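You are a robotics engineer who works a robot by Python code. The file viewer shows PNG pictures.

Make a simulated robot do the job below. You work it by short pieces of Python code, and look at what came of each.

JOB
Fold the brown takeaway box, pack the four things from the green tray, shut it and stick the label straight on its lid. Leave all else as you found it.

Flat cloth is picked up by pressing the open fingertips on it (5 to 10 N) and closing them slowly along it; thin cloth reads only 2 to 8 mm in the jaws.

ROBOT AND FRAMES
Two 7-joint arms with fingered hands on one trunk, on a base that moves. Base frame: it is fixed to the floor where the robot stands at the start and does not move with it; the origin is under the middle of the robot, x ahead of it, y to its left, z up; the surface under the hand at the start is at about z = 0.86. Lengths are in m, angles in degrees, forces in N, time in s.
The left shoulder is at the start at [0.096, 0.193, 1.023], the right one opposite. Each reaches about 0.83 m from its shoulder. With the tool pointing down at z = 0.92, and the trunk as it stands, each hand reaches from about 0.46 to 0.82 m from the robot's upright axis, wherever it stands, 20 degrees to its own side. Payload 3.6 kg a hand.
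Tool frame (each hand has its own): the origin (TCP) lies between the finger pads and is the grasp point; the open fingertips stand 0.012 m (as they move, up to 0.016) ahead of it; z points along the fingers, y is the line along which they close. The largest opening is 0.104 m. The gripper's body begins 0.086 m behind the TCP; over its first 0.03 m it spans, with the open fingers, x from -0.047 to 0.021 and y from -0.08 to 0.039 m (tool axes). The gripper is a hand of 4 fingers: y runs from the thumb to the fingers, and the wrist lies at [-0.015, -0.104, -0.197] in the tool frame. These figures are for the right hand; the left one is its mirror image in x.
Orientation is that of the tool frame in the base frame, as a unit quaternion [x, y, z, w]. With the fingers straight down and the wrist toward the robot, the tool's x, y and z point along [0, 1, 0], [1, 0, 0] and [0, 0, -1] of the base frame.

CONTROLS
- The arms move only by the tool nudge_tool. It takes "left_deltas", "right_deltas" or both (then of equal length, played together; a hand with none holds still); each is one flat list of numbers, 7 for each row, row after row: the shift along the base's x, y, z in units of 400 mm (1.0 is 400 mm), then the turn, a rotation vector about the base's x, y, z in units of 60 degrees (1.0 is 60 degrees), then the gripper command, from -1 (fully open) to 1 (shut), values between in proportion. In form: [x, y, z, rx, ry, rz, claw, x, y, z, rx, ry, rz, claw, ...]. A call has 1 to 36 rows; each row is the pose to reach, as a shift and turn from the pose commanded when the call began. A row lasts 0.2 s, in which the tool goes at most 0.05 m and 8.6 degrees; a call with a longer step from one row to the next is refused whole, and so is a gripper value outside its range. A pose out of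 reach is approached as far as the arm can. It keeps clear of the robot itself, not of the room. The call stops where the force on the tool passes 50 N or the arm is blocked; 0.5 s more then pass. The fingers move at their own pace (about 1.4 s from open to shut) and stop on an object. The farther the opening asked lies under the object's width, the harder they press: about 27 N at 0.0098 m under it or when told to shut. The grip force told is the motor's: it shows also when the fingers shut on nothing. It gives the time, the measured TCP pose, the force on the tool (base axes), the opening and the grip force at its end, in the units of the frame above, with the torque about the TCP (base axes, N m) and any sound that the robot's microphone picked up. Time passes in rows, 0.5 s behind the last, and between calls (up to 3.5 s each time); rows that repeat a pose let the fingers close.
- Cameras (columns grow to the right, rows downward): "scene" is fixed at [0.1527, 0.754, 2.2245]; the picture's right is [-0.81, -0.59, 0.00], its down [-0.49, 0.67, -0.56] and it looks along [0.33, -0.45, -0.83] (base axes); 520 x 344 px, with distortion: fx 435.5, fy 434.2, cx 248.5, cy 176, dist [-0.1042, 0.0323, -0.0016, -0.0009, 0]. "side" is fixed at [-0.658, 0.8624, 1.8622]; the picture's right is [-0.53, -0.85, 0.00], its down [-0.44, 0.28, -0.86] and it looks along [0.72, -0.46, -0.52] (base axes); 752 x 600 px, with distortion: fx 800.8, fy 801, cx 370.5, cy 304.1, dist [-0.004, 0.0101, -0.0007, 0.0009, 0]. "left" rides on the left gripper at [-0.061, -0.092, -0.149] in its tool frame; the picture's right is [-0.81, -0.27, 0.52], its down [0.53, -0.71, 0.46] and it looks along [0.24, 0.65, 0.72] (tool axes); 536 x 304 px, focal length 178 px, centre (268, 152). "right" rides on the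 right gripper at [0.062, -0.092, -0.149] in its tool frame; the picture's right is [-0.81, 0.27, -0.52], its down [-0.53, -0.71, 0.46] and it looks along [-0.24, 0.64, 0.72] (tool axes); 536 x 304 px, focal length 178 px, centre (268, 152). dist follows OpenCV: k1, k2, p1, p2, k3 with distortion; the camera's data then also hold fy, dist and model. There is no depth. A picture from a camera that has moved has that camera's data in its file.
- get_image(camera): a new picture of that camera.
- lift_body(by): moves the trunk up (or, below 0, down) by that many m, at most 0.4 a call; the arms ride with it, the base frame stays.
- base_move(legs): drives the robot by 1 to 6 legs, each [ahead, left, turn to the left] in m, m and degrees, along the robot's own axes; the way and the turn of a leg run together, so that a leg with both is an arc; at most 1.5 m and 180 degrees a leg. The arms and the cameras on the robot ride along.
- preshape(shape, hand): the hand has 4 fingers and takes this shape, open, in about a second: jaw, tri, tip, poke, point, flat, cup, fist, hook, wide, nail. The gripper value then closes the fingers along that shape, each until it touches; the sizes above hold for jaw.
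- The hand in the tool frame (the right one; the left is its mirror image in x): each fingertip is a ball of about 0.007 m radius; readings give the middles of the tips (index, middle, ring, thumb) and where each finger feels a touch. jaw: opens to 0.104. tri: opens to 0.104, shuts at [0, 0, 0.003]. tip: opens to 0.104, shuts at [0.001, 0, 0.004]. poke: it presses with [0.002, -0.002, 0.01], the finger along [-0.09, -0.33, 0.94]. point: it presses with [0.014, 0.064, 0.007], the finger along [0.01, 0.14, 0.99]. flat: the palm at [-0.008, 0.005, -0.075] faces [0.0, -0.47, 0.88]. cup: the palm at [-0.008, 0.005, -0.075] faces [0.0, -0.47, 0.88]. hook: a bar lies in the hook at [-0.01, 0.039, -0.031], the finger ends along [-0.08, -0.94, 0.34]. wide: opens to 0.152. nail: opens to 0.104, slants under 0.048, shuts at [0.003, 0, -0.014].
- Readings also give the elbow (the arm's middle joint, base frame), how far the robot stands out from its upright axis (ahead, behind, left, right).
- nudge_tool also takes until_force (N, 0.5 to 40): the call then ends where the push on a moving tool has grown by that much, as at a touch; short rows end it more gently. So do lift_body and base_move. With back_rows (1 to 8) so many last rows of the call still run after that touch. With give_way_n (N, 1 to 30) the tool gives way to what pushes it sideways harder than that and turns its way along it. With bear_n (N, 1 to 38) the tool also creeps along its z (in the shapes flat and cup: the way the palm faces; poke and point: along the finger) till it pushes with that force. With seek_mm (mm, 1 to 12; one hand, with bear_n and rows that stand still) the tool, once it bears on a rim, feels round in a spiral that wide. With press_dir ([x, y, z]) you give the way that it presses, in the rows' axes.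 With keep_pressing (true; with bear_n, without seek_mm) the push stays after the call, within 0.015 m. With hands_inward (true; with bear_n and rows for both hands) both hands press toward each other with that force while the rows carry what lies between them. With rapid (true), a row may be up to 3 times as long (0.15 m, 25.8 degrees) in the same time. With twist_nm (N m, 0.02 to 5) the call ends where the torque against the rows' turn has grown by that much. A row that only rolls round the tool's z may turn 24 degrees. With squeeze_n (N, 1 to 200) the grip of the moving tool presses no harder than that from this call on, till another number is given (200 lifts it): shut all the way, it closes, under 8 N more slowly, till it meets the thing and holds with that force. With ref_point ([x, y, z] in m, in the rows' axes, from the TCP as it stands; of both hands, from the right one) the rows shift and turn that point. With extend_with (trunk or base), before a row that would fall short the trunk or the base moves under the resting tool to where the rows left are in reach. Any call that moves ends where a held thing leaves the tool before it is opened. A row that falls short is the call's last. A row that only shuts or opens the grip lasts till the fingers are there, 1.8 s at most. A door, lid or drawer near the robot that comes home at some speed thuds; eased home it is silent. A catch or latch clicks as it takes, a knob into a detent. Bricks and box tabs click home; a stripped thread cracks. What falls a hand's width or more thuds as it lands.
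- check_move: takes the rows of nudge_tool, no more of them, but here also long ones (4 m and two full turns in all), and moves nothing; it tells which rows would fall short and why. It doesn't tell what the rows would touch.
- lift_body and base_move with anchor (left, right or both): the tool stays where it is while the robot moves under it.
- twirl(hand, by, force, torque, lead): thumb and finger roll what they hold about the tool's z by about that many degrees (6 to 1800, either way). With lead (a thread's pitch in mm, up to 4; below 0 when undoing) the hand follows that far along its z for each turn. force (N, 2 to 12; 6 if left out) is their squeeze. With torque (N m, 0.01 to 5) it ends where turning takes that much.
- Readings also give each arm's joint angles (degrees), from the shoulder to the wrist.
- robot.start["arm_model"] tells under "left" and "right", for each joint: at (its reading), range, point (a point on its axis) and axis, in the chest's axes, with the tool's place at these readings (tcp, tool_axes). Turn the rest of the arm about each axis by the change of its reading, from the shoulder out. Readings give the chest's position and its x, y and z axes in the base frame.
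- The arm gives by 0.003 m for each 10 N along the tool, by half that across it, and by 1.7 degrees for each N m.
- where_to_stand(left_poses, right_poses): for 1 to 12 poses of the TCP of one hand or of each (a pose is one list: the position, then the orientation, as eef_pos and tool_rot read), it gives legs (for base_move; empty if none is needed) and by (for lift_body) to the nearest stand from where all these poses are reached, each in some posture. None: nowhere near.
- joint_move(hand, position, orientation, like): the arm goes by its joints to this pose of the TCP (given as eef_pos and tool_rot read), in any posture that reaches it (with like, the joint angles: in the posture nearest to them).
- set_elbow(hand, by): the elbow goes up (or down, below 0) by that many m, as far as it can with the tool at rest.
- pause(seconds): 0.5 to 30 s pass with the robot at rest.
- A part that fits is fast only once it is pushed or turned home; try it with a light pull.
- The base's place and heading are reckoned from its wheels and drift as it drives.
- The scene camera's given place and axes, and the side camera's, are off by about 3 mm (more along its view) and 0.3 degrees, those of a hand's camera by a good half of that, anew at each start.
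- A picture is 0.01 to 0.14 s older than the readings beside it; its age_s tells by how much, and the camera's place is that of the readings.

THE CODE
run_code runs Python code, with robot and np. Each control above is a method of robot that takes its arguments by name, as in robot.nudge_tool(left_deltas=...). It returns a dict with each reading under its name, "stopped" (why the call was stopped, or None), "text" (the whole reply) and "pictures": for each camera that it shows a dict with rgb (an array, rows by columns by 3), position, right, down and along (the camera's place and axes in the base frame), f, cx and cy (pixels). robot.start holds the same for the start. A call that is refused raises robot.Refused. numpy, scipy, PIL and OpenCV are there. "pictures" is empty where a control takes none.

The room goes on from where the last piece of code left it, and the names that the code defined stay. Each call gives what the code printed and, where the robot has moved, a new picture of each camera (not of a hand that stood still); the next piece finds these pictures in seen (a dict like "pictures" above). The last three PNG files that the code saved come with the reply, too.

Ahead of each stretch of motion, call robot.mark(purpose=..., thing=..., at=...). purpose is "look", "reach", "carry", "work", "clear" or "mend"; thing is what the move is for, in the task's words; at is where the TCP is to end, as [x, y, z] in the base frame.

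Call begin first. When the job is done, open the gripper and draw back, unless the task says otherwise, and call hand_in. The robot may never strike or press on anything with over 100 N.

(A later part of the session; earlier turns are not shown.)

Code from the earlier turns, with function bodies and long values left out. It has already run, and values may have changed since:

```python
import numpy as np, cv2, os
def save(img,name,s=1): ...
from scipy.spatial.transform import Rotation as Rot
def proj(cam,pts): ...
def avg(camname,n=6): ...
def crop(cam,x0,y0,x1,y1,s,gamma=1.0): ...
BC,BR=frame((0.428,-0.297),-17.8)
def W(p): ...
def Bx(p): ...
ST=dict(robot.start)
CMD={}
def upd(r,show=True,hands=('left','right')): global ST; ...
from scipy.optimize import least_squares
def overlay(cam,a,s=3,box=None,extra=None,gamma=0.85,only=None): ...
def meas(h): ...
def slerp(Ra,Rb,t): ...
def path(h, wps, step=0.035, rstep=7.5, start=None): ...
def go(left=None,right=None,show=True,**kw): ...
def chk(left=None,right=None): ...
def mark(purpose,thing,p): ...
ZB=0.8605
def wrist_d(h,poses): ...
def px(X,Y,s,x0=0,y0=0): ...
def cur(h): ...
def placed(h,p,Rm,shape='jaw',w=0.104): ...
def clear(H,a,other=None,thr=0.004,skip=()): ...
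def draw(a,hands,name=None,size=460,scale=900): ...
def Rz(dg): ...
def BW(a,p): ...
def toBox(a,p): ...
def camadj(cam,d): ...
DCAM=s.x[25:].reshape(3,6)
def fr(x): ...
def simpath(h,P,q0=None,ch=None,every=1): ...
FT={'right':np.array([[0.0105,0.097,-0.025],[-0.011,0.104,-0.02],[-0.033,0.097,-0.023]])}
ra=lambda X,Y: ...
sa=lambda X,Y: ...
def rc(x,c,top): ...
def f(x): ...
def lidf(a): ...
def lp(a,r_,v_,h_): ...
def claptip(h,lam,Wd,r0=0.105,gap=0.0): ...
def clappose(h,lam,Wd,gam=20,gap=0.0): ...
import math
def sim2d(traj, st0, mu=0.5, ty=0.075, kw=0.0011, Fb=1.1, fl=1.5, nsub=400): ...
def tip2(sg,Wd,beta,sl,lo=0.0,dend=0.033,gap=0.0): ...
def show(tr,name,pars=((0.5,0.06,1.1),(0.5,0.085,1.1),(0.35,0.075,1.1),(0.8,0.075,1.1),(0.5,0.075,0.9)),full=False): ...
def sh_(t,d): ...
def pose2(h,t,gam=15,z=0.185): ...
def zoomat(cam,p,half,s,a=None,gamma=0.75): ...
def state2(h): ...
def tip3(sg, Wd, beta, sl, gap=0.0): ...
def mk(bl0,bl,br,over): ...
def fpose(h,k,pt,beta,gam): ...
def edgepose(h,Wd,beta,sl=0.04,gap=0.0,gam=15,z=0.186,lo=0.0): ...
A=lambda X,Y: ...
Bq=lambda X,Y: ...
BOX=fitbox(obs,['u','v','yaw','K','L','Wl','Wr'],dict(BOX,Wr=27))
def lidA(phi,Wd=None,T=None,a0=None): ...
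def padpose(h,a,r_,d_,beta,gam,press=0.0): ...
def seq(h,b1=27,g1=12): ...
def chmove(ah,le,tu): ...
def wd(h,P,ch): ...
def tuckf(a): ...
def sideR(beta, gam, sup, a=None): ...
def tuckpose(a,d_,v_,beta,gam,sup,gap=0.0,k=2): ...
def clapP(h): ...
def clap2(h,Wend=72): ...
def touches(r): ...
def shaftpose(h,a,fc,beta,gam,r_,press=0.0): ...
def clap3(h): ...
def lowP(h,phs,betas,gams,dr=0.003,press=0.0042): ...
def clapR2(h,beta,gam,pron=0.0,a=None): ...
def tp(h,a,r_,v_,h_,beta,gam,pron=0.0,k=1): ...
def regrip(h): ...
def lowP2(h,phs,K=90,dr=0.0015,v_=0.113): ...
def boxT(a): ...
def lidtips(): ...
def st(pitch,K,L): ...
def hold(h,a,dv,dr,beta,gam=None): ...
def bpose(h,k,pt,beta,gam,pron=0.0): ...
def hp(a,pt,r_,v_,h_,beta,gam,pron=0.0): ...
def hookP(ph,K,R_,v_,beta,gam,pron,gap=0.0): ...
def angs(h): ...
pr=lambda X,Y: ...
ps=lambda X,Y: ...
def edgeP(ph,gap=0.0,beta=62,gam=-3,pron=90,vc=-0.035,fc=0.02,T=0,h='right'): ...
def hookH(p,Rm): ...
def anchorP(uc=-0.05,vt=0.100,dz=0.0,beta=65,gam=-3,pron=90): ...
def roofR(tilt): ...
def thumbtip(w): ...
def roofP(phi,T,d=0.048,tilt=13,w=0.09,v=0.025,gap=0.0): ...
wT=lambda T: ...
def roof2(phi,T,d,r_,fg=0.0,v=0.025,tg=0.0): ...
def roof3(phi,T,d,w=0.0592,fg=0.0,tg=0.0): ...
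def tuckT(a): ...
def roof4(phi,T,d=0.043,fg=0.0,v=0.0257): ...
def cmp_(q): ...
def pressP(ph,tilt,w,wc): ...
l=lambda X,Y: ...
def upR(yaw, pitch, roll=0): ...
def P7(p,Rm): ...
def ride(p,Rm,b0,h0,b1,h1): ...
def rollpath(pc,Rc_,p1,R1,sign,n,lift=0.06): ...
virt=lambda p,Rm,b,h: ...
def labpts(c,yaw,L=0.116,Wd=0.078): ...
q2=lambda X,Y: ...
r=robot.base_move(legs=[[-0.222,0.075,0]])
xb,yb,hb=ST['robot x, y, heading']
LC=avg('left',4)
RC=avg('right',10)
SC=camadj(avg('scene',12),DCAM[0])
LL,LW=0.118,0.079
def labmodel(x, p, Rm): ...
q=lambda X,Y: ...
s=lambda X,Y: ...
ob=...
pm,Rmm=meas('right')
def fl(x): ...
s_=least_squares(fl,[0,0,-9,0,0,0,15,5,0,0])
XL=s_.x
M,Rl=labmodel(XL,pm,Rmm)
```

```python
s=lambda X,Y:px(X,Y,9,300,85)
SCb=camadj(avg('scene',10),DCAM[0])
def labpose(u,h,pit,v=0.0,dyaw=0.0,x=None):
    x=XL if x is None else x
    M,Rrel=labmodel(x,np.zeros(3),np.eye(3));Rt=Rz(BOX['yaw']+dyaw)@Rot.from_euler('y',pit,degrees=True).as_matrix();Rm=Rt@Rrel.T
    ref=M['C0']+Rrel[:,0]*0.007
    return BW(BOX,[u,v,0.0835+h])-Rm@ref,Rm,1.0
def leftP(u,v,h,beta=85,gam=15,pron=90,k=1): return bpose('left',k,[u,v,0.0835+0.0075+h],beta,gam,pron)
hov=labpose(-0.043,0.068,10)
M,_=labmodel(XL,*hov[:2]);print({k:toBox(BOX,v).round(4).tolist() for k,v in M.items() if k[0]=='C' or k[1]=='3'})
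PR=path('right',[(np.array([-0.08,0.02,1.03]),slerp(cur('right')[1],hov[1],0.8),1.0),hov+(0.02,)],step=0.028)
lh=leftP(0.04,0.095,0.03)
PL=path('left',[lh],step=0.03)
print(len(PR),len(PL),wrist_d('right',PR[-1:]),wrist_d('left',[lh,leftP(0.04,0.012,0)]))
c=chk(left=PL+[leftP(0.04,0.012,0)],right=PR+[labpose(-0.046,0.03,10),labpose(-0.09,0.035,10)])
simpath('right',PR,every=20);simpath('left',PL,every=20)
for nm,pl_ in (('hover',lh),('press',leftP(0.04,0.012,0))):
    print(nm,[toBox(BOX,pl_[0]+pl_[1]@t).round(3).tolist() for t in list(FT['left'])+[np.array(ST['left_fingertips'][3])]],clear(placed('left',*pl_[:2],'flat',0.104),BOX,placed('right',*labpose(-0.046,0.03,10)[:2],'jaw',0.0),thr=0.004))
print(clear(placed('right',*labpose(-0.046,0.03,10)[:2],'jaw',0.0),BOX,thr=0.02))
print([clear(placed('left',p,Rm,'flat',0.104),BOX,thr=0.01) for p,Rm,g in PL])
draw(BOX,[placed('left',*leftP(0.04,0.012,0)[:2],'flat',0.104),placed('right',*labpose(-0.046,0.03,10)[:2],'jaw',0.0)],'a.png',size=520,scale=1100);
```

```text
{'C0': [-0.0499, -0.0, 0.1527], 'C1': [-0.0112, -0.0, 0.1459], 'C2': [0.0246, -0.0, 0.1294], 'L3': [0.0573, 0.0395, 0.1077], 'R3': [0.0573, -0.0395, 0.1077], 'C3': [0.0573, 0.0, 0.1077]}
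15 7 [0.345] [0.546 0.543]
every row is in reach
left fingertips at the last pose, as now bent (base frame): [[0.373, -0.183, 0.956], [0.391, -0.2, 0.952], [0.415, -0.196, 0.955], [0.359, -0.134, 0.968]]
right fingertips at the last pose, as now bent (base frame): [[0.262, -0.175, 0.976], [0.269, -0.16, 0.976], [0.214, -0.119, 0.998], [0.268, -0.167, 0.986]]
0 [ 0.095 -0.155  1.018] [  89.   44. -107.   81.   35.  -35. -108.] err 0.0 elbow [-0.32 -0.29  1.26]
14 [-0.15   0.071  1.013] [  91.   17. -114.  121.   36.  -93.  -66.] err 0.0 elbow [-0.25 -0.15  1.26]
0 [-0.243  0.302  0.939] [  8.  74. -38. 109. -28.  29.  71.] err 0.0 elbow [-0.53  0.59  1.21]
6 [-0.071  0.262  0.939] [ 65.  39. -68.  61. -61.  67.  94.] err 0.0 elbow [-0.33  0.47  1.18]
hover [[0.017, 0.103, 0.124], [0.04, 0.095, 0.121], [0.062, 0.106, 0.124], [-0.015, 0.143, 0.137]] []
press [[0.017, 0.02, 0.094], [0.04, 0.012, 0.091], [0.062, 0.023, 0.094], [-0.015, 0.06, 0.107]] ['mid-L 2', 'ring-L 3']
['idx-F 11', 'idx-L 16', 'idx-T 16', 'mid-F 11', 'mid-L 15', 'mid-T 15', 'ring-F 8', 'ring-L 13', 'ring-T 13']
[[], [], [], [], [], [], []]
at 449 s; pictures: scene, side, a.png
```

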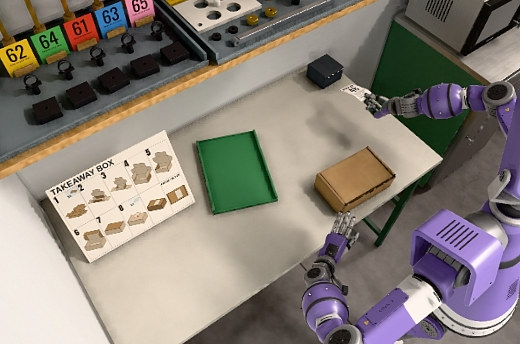

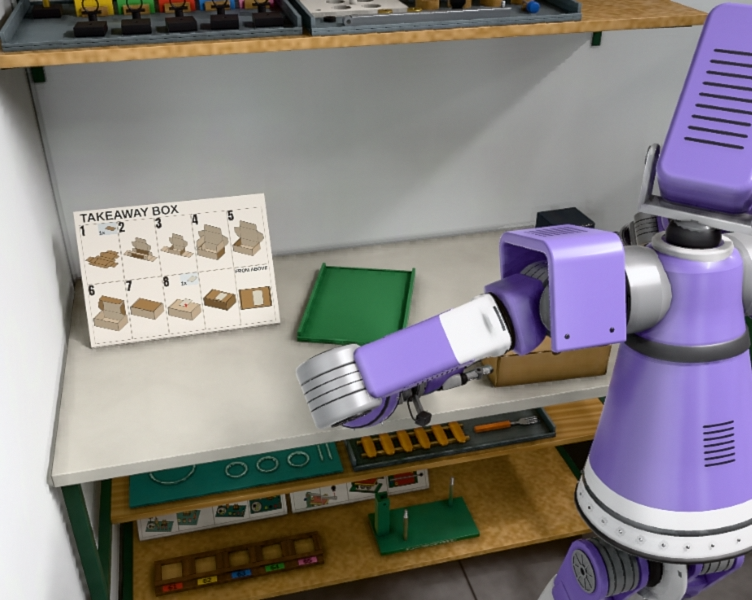

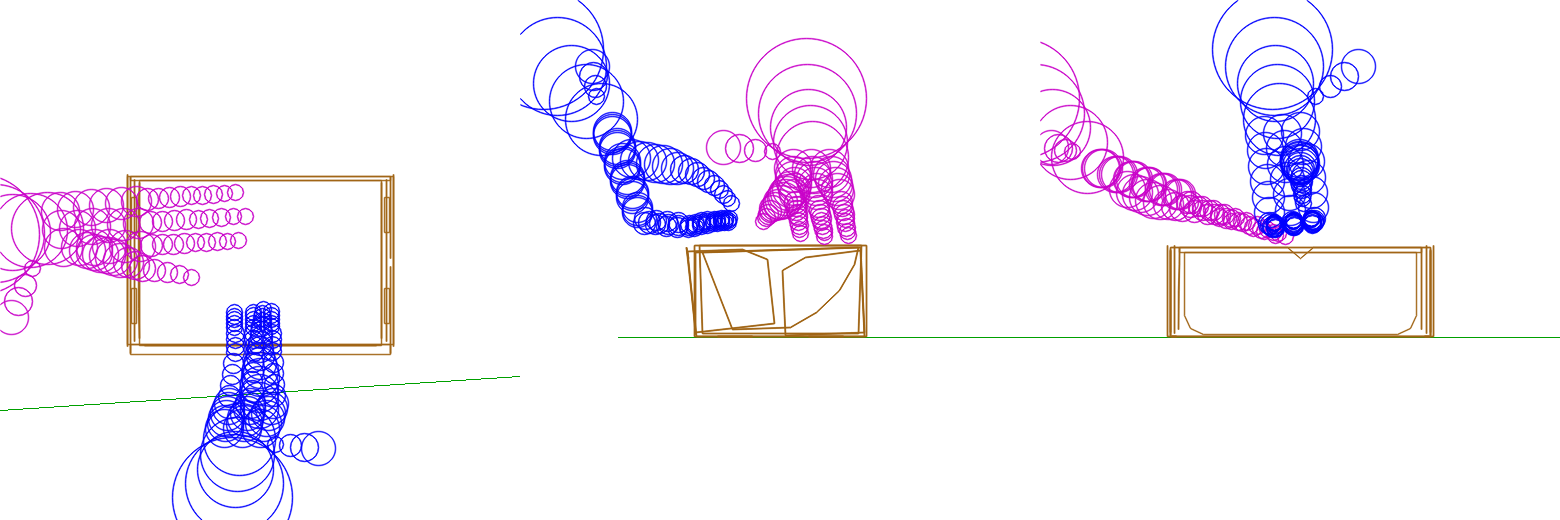

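```python
c=chk(left=PL,right=PR)
if 'every row' in c['text']:
    mark('carry','label',hov[0])
    r=go(left=PL,right=PR);print(ST['right_fingertips'])
    RC=avg('right',8);SC=camadj(avg('scene',10),DCAM[0]);LC=avg('left',6)
    M,_=labmodel(XL,*meas('right'));ex=[v for k,v in M.items() if k[0]!='C']
    save(overlay(RC,BOX,5,(150,90,410,290),extra=ex,only=('L',)),'a.png');save(overlay(SC,BOX,12,(305,130,405,220),extra=ex,only=('L',)),'b.png');save(overlay(LC,BOX,5,(170,20,400,220),extra=ex,only=('L',)),'c.png')
```

```text
every row is in reach
left fingertips at the last pose, as now bent (base frame): [[0.404, -0.106, 0.986], [0.422, -0.123, 0.982], [0.446, -0.119, 0.985], [0.389, -0.057, 0.998]]
right fingertips at the last pose, as now bent (base frame): [[0.306, -0.192, 1.009], [0.313, -0.177, 1.009], [0.258, -0.136, 1.031], [0.311, -0.184, 1.019]]
t 452.9 stopped: None
  left B [-0.0712  0.2631  0.9392] y [ 0.03 -0.97  0.23] z [ 0.   -0.23 -0.97] F_B [-0.4 -0.5  0.1] w 0.096 gf 0.1 q [63.0, 38.8, -62.8, 61.5, -64.3, 68.6, 95.1]
  right B [-0.1499  0.0711  1.0136] y [-0.25 -0.09 -0.96] z [ 0.97 -0.08 -0.24] F_B [-0.1  0.7 -0.4] w 0.0 gf 13.9 q [94.2, 16.2, -116.5, 121.6, 38.0, -91.3, -63.3]
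  > right_touch: [[0.0071, 0.0013, 0.0027], [-0.0066, -0.0012, 0.0038], -, [-0.001, -0.0014, 0.0027]]
  > left joints allow a turn about the tool's z of: [40.0, -50.0]
  > right joints allow a turn about the tool's z of: [260.0, -80.0]
[[0.0075, 0.0053, 0.0032], [-0.0075, 0.0029, 0.0041], [-0.0247, -0.0043, -0.0662], [-0.0001, -0.0061, 0.0024]]
at 453 s; pictures: scene, right, left, side, a.png, b.png, c.png
```

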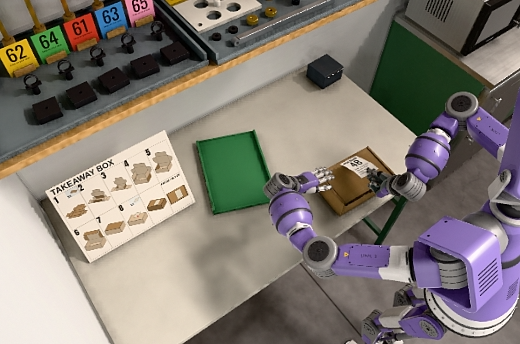

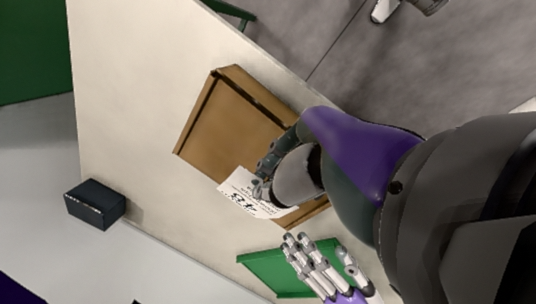

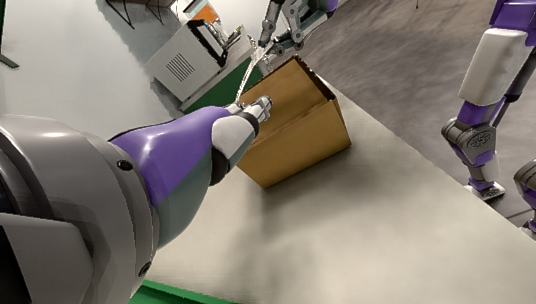

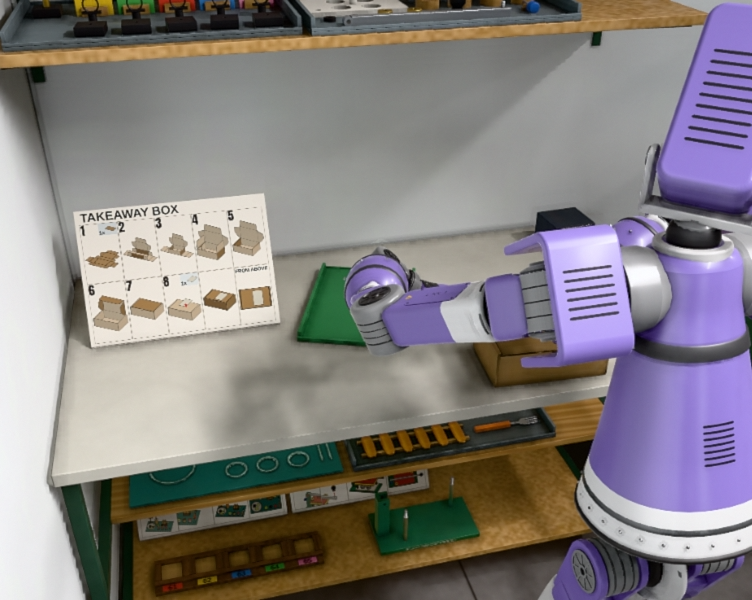

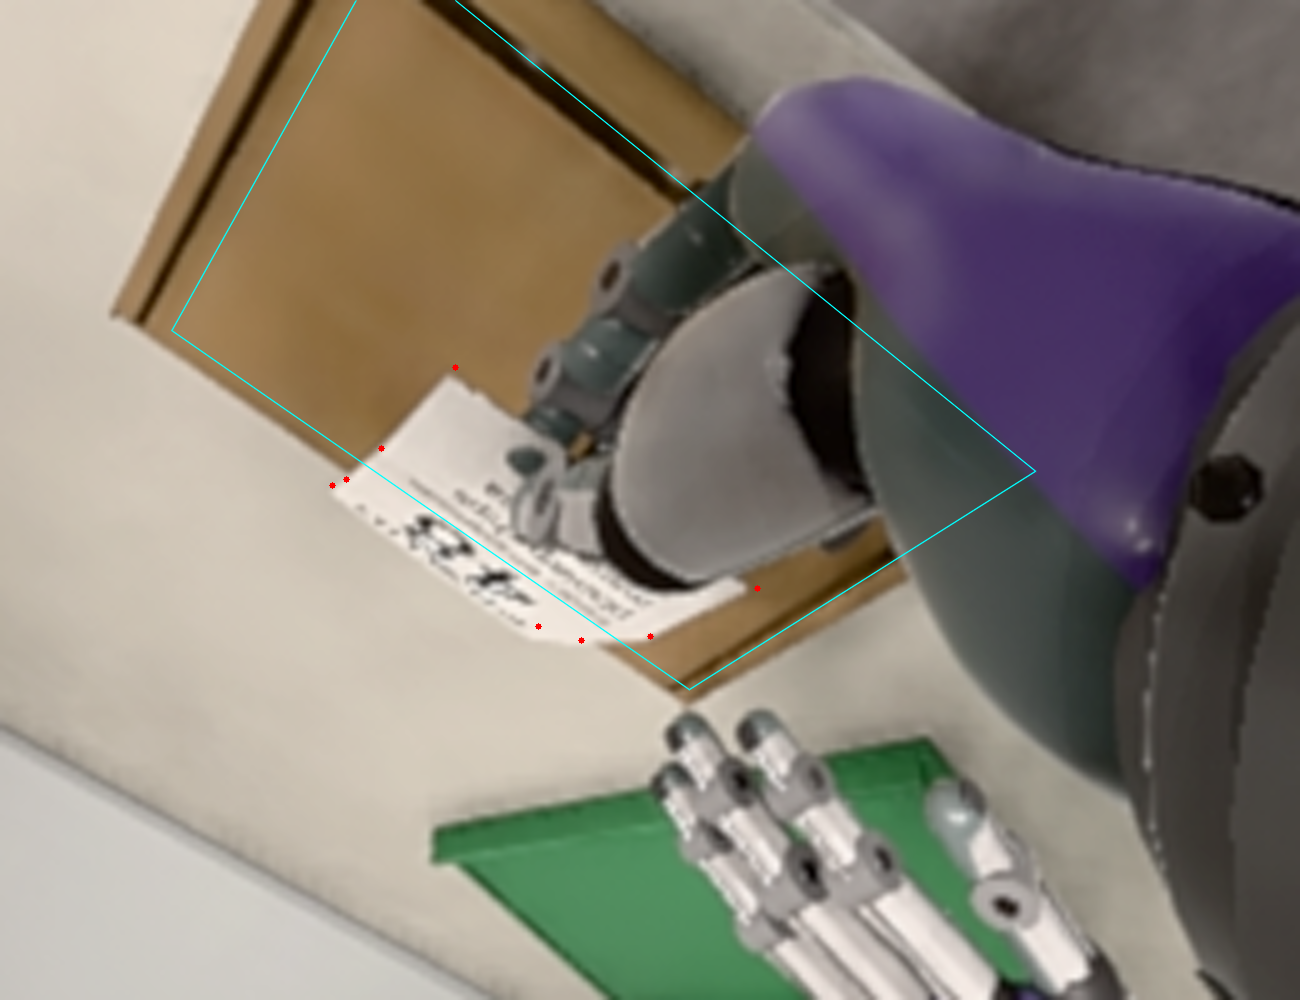

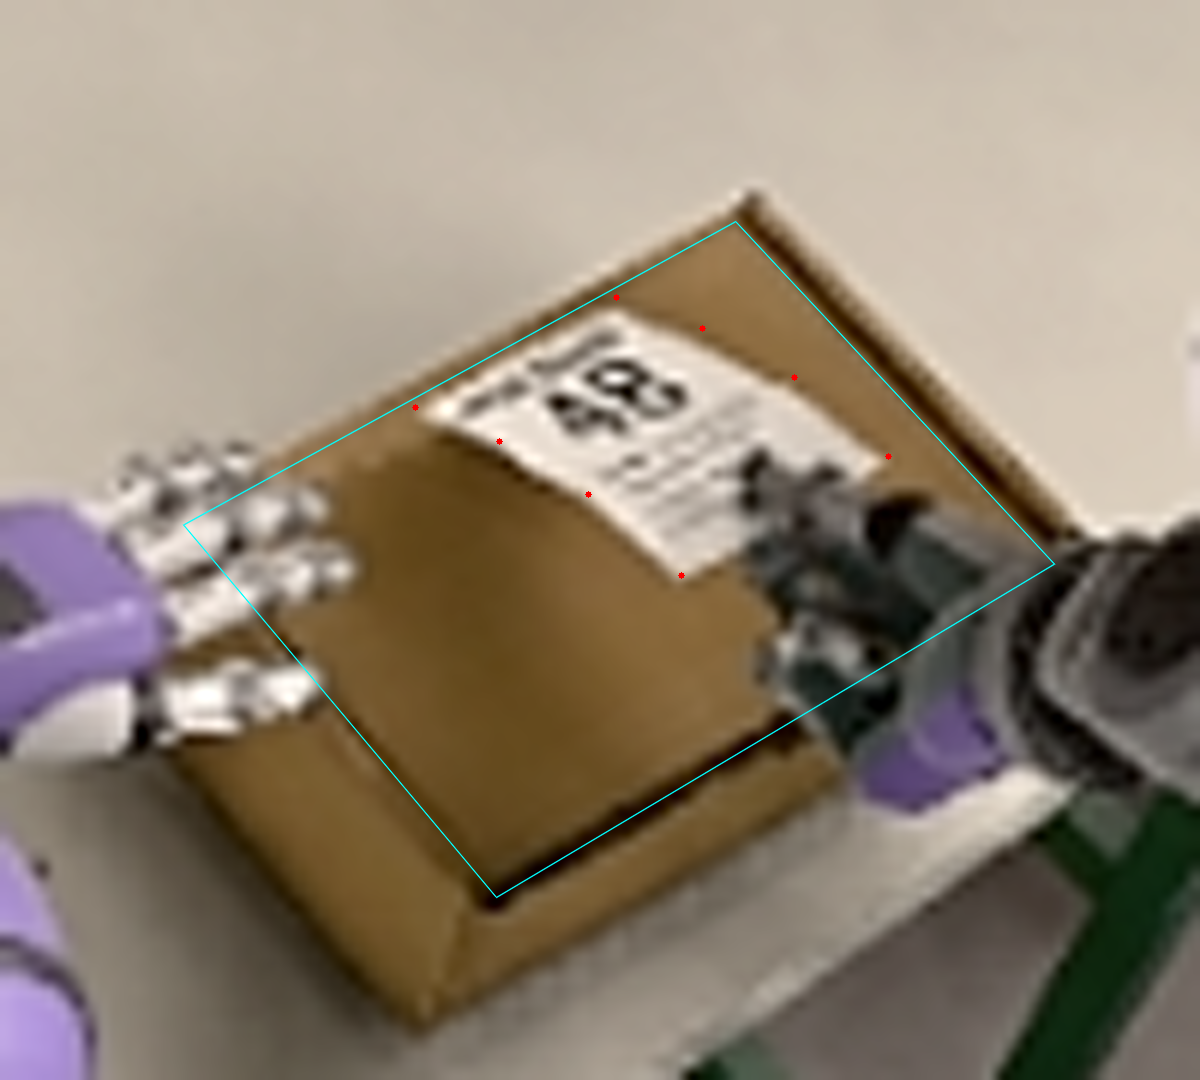

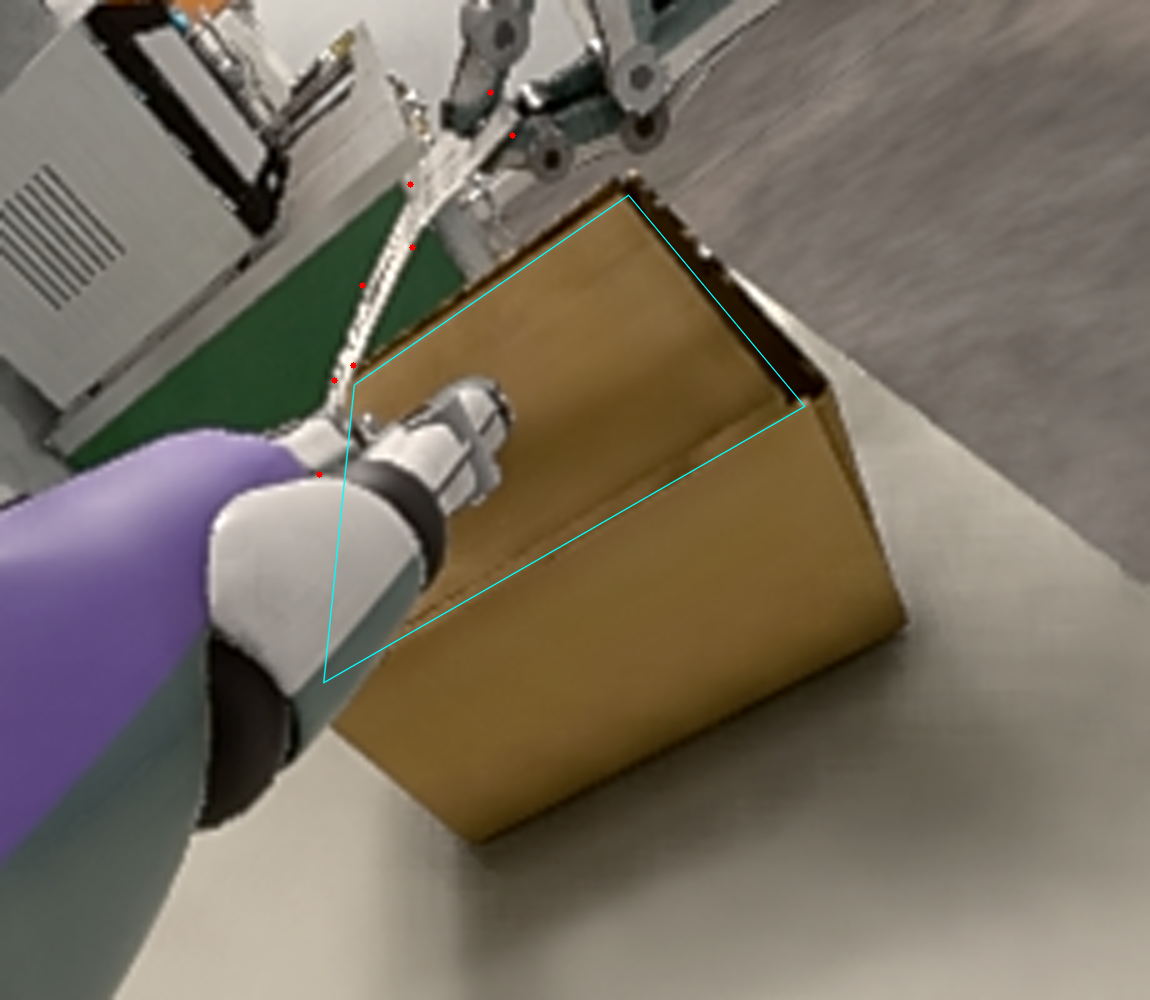

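```python
save(crop(RC,165,55,345,240,6.5,0.75),'a.png');save(crop(SC,320,140,400,220,14,0.8),'b.png');save(crop(LC,215,25,365,200,7,0.75),'c.png')
```

```text
at 453 s; pictures: a.png, b.png, c.png
```

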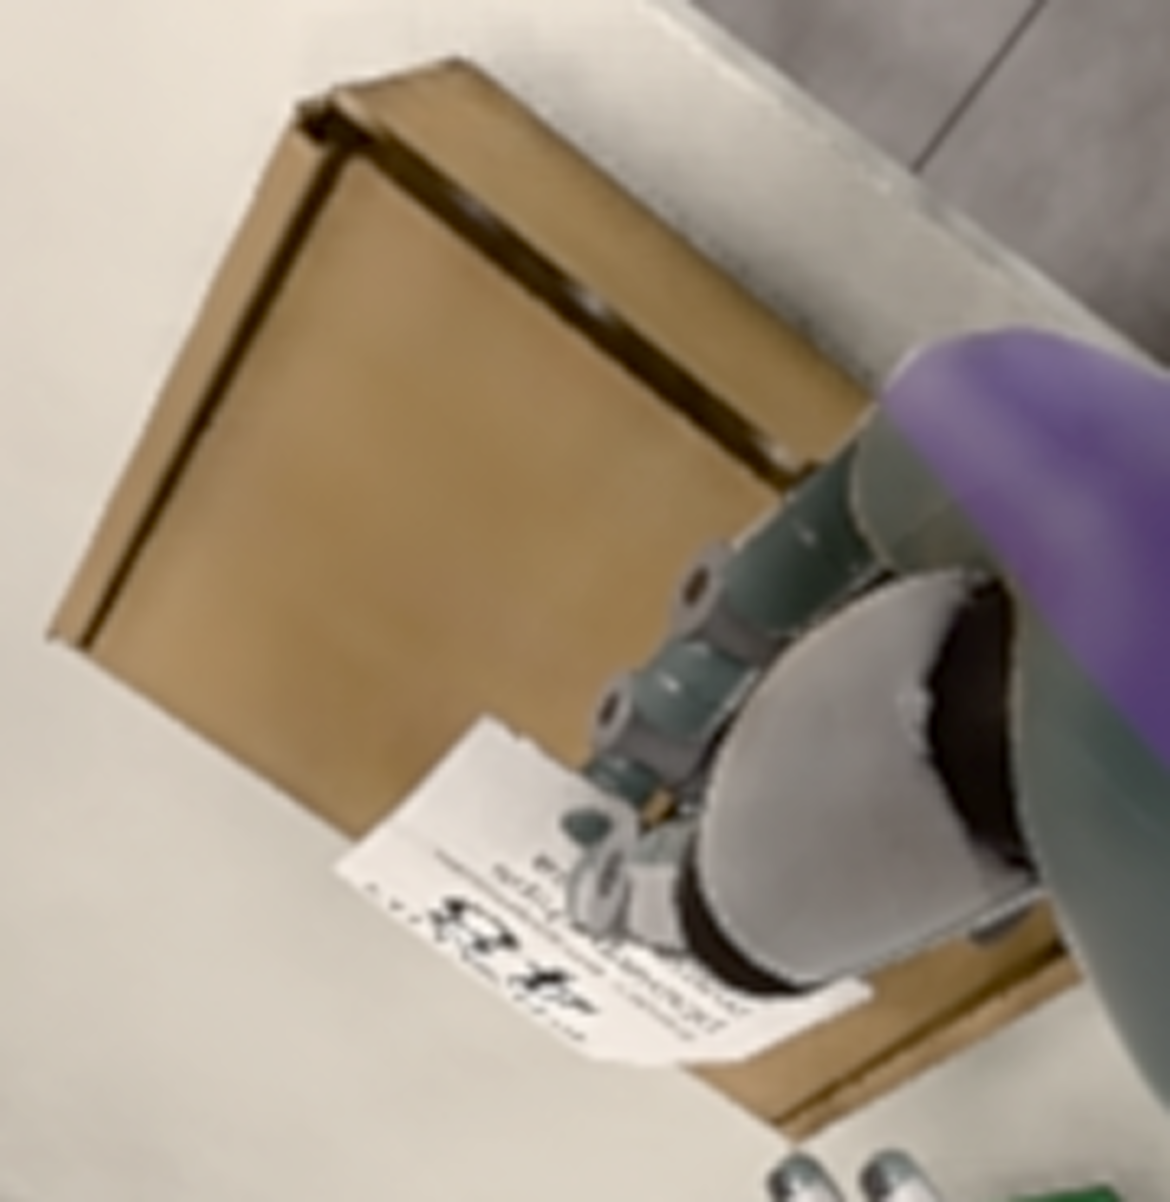

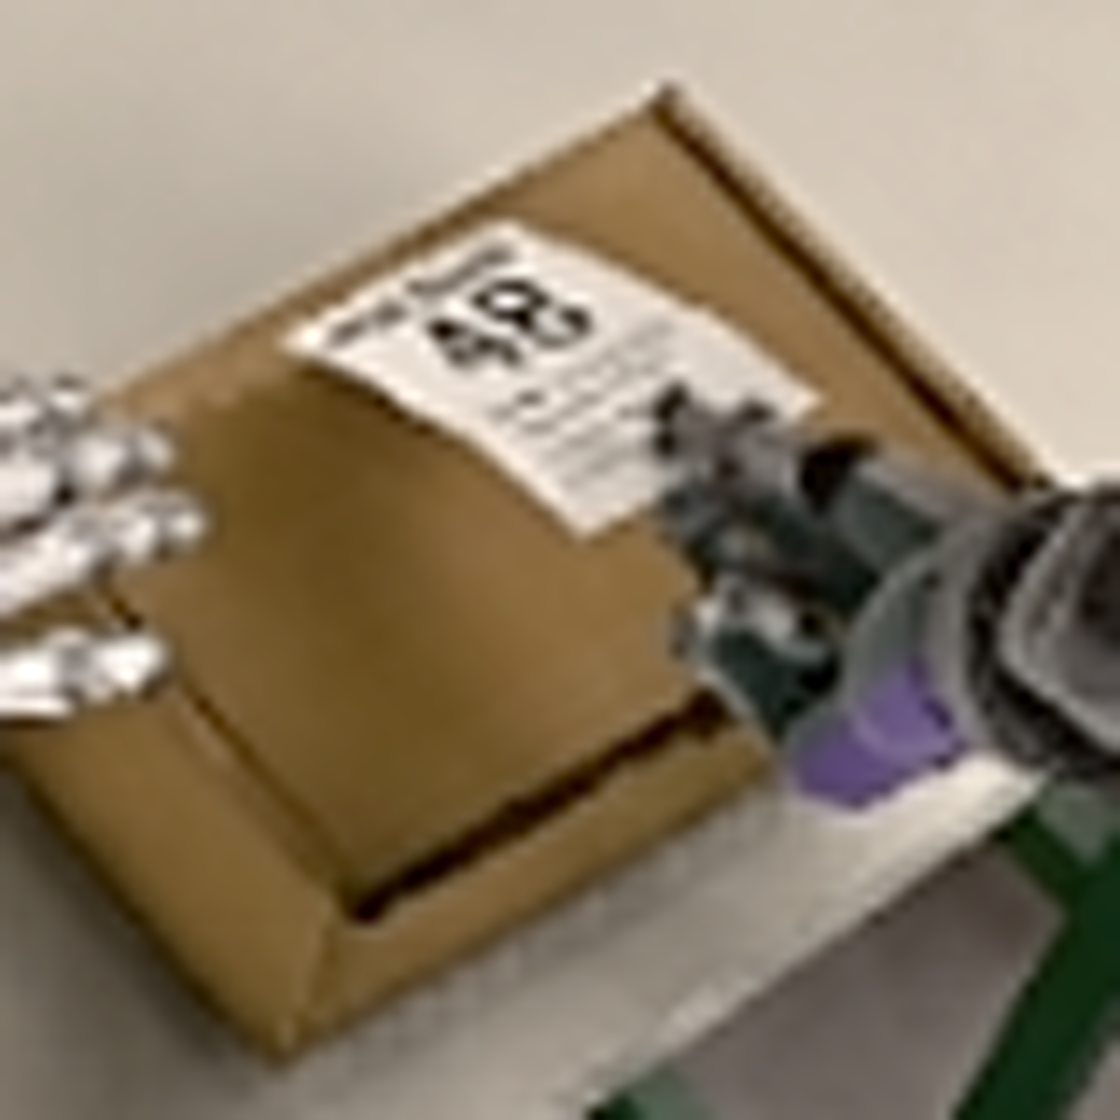

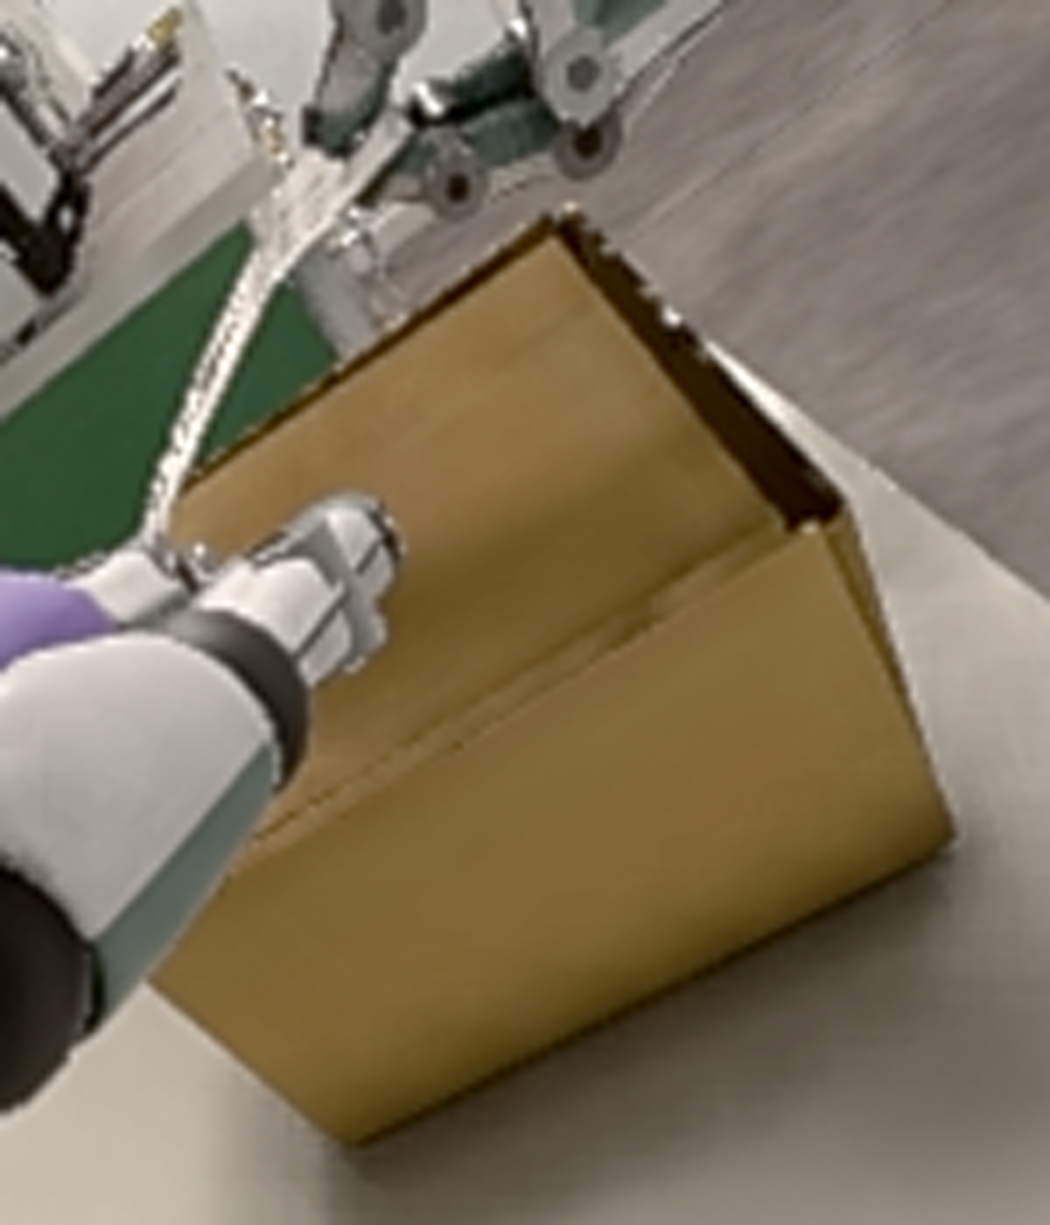

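```python
q=lambda X,Y:px(X,Y,6.5,165,55);s=lambda X,Y:px(X,Y,14,320,140);l=lambda X,Y:px(X,Y,7,215,25);s9=lambda X,Y:px(X,Y,9,300,85)
lidobs=[(RC,'FR',q(355,150)),(RC,'BR',q(90,652)),(RC,'BL',q(768,1122)),(SC,'BR',s(650,108)),(SC,'FL',s(358,896)),(LC,'FR',l(553,238)),(LC,'FL',l(772,516)),
(SCb,'BL',s9(196,797)),(SCb,'BR',s9(596,566)),(SCb,'FR',s9(830,822)),(SCb,'FL',s9(414,1064)),
(RC,'bFR',q(455,58)),(LC,'bFL',l(955,838)),(LC,'bBL',l(352,1148)),(SC,'bFL',s(272,1066))]
labobs=[(RC,'R0',q(488,712)),(RC,'R3',q(333,868)),(RC,'L0',q(874,990)),(RC,'L1',q(738,1060)),(RC,'L2',q(640,1067)),(RC,'L3',q(585,1056)),
(SC,'L0',s(580,540)),(SC,'L1',s(470,436)),(SC,'L3',s(280,346)),(SC,'R3',s(510,217)),(SC,'R0',s(822,402)),(SC,'R1',s(700,303)),(LC,'L0',l(412,128)),(LC,'L1',l(275,282))]
def lidrect(y):
    # u,v,yaw,z,slope,depth
    Y=Rz(y[2]);o=np.array([y[0]/1000,y[1]/1000,ZB]);d=y[5]/2000;z=y[3]/1000;sl=math.radians(y[4])
    out={n:o+Y@np.array([a*d,b*0.11,z+a*d*sl]) for n,a,b in (('BL',1,1),('BR',1,-1),('FL',-1,1),('FR',-1,-1))}
    out.update({n:o+Y@np.array([a*0.078+y[6]/1000,b*0.1222,0]) for n,a,b in (('bBL',1,1),('bFL',-1,1),('bFR',-1,-1))});return out
pm,Rmm=meas('right')
def fj(z):
    global LL,LW
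    x=z[:8];y=z[8:15];off={id(SC):z[15:17],id(SCb):z[15:17],id(LC):z[17:19],id(RC):np.zeros(2)};LL,LW=z[19]/1000,z[20]/1000
    M,Rl=labmodel(x,pm,Rmm);D_=lidrect(y)
    res=[proj(c,W(M[k]))-np.array(v)+off[id(c)] for c,k,v in labobs]+[proj(c,W(D_[k]))-np.array(v)+off[id(c)] for c,k,v in lidobs]
    pin_=pm+Rmm@np.array([0,-0.0008,0.003])
    return np.r_[np.concatenate(res),((pin_-M['C0'])@Rl[:,2])*500,z[15:19]*0.15,(z[19]-117)*0.3,(z[20]-78.5)*0.3]
s_=least_squares(fj,np.r_[XL[:8],-104,70,-3.6,84,1.5,150,2,0,0,0,0,117,78.5]);Z=s_.x;fj(Z);print(Z.round(1));print(s_.fun.round(1))
XL=Z[:8];LID=Z[8:15]
def toLid(p): return Rz(LID[2]).T@(p-np.array([LID[0]/1000,LID[1]/1000,ZB+LID[3]/1000]))
M,Rl=labmodel(XL,pm,Rmm);print({k:toLid(v).round(4).tolist() for k,v in M.items() if k[0]=='C' or k[1] in '03'});print(Rot.from_matrix(Rz(LID[2]).T@Rl).as_euler('ZYX',degrees=True))
```

```text
[  -1.2   -1.7   -5.6    0.4   -5.1    6.6   14.1   10.  -102.7   63.8   -3.5   81.9    2.1  146.5    3.5   -1.2    1.2    2.4   -0.1  116.2   75.9]
[ 0.2 -0.5 -0.9  0.3 -0.1  0.3 -0.6 -0.1  0.7  0.4  0.7 -0.7  0.3 -0.2  0.5  0.5 -0.3 -0.5 -0.7 -0.  -0.5  0.2  0.5  0.7  0.   0.2 -0.3  0.1 -0.9  0.7 -0.4
 -0.2  0.5 -0.1  0.   0.2  0.6 -0.6  0.6 -0.3  1.1  0.5 -1.1 -0.4  0.2  0.   0.2 -0.6  0.2  0.2  0.9 -0.3 -0.2 -0.4 -1.2 -0.2 -0.   0.3 -0.8 -0.2  0.2  0.4
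 -0.  -0.2 -0.8]
{'L0': [-0.0525, 0.0438, 0.0744], 'R0': [-0.0527, -0.0321, 0.0738], 'C0': [-0.0526, 0.0059, 0.0741], 'C1': [-0.0143, 0.0059, 0.0681], 'C2': [0.0214, 0.0059, 0.0529], 'L3': [0.0539, 0.044, 0.0322], 'R3': [0.0538, -0.0319, 0.0315], 'C3': [0.0539, 0.006, 0.0318]}
[-0.0317  8.923   0.5089]
at 453 s; pictures: none, as the robot has not moved
```

```python
BOX.update(u=LID[0]/1000+0.0023,v=LID[1]/1000,yaw=LID[2])
YL=Rz(LID[2]);OL=np.array([LID[0]/1000,LID[1]/1000,ZB+LID[3]/1000])
pm,Rmm=meas('right');pc,Rc_=cur('right');c0=toLid(M['C0'])
Rfix=YL@Rot.from_euler('x',-0.5,degrees=True).as_matrix()@YL.T
def lay(u,h,g=1.0): return (pc+YL@(np.array([u,0,h])-c0),Rfix@Rc_,g)
P=[lay(-0.0495,0.064),lay(-0.0485,0.055),lay(-0.0485,0.049),lay(-0.0485,0.044),lay(-0.049,0.039),lay(-0.050,0.035),lay(-0.051,0.031)]
c=chk(right=P)
if 'every row' in c['text']:
    mark('carry','label',P[-1][0])
    r=go(right=P);print(ST['right_fingertips'])
    RC=avg('right',8);SC=camadj(avg('scene',10),DCAM[0]);LC=avg('left',6)
    tgtp=[OL+YL@np.array([a*0.058,b*0.038,a*0.002]) for a in(1,-1) for b in (1,-1)]
    save(overlay(RC,None,6.5,(155,55,345,240),extra=tgtp,gamma=0.75),'a.png');save(overlay(SC,None,14,(320,140,400,220),extra=tgtp),'b.png');save(overlay(LC,None,7,(215,25,365,200),extra=tgtp,gamma=0.75),'c.png')
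```

```text
every row is in reach
right fingertips at the last pose, as now bent (base frame): [[0.305, -0.198, 0.966], [0.312, -0.183, 0.966], [0.257, -0.142, 0.987], [0.311, -0.19, 0.976]]
t 454.7 stopped: None
  right B [-0.148   0.0657  0.9703] y [-0.25 -0.1  -0.96] z [ 0.97 -0.08 -0.24] F_B [ 0.1  0.8 -0.1] w 0.0 gf 14.1 q [90.2, 15.0, -121.1, 117.0, 33.1, -88.1, -61.7]
  > right_touch: [[0.0068, 0.0012, 0.0031], [-0.0075, -0.0007, 0.0042], -, [-0.0007, -0.0009, 0.0027]]
  > right joints allow a turn about the tool's z of: [270.0, -80.0]
[[0.0075, 0.0053, 0.0032], [-0.0075, 0.0029, 0.0041], [-0.0247, -0.0043, -0.0662], [-0.0001, -0.0061, 0.0024]]
at 455 s; pictures: scene, right, side, a.png, b.png, c.png
```

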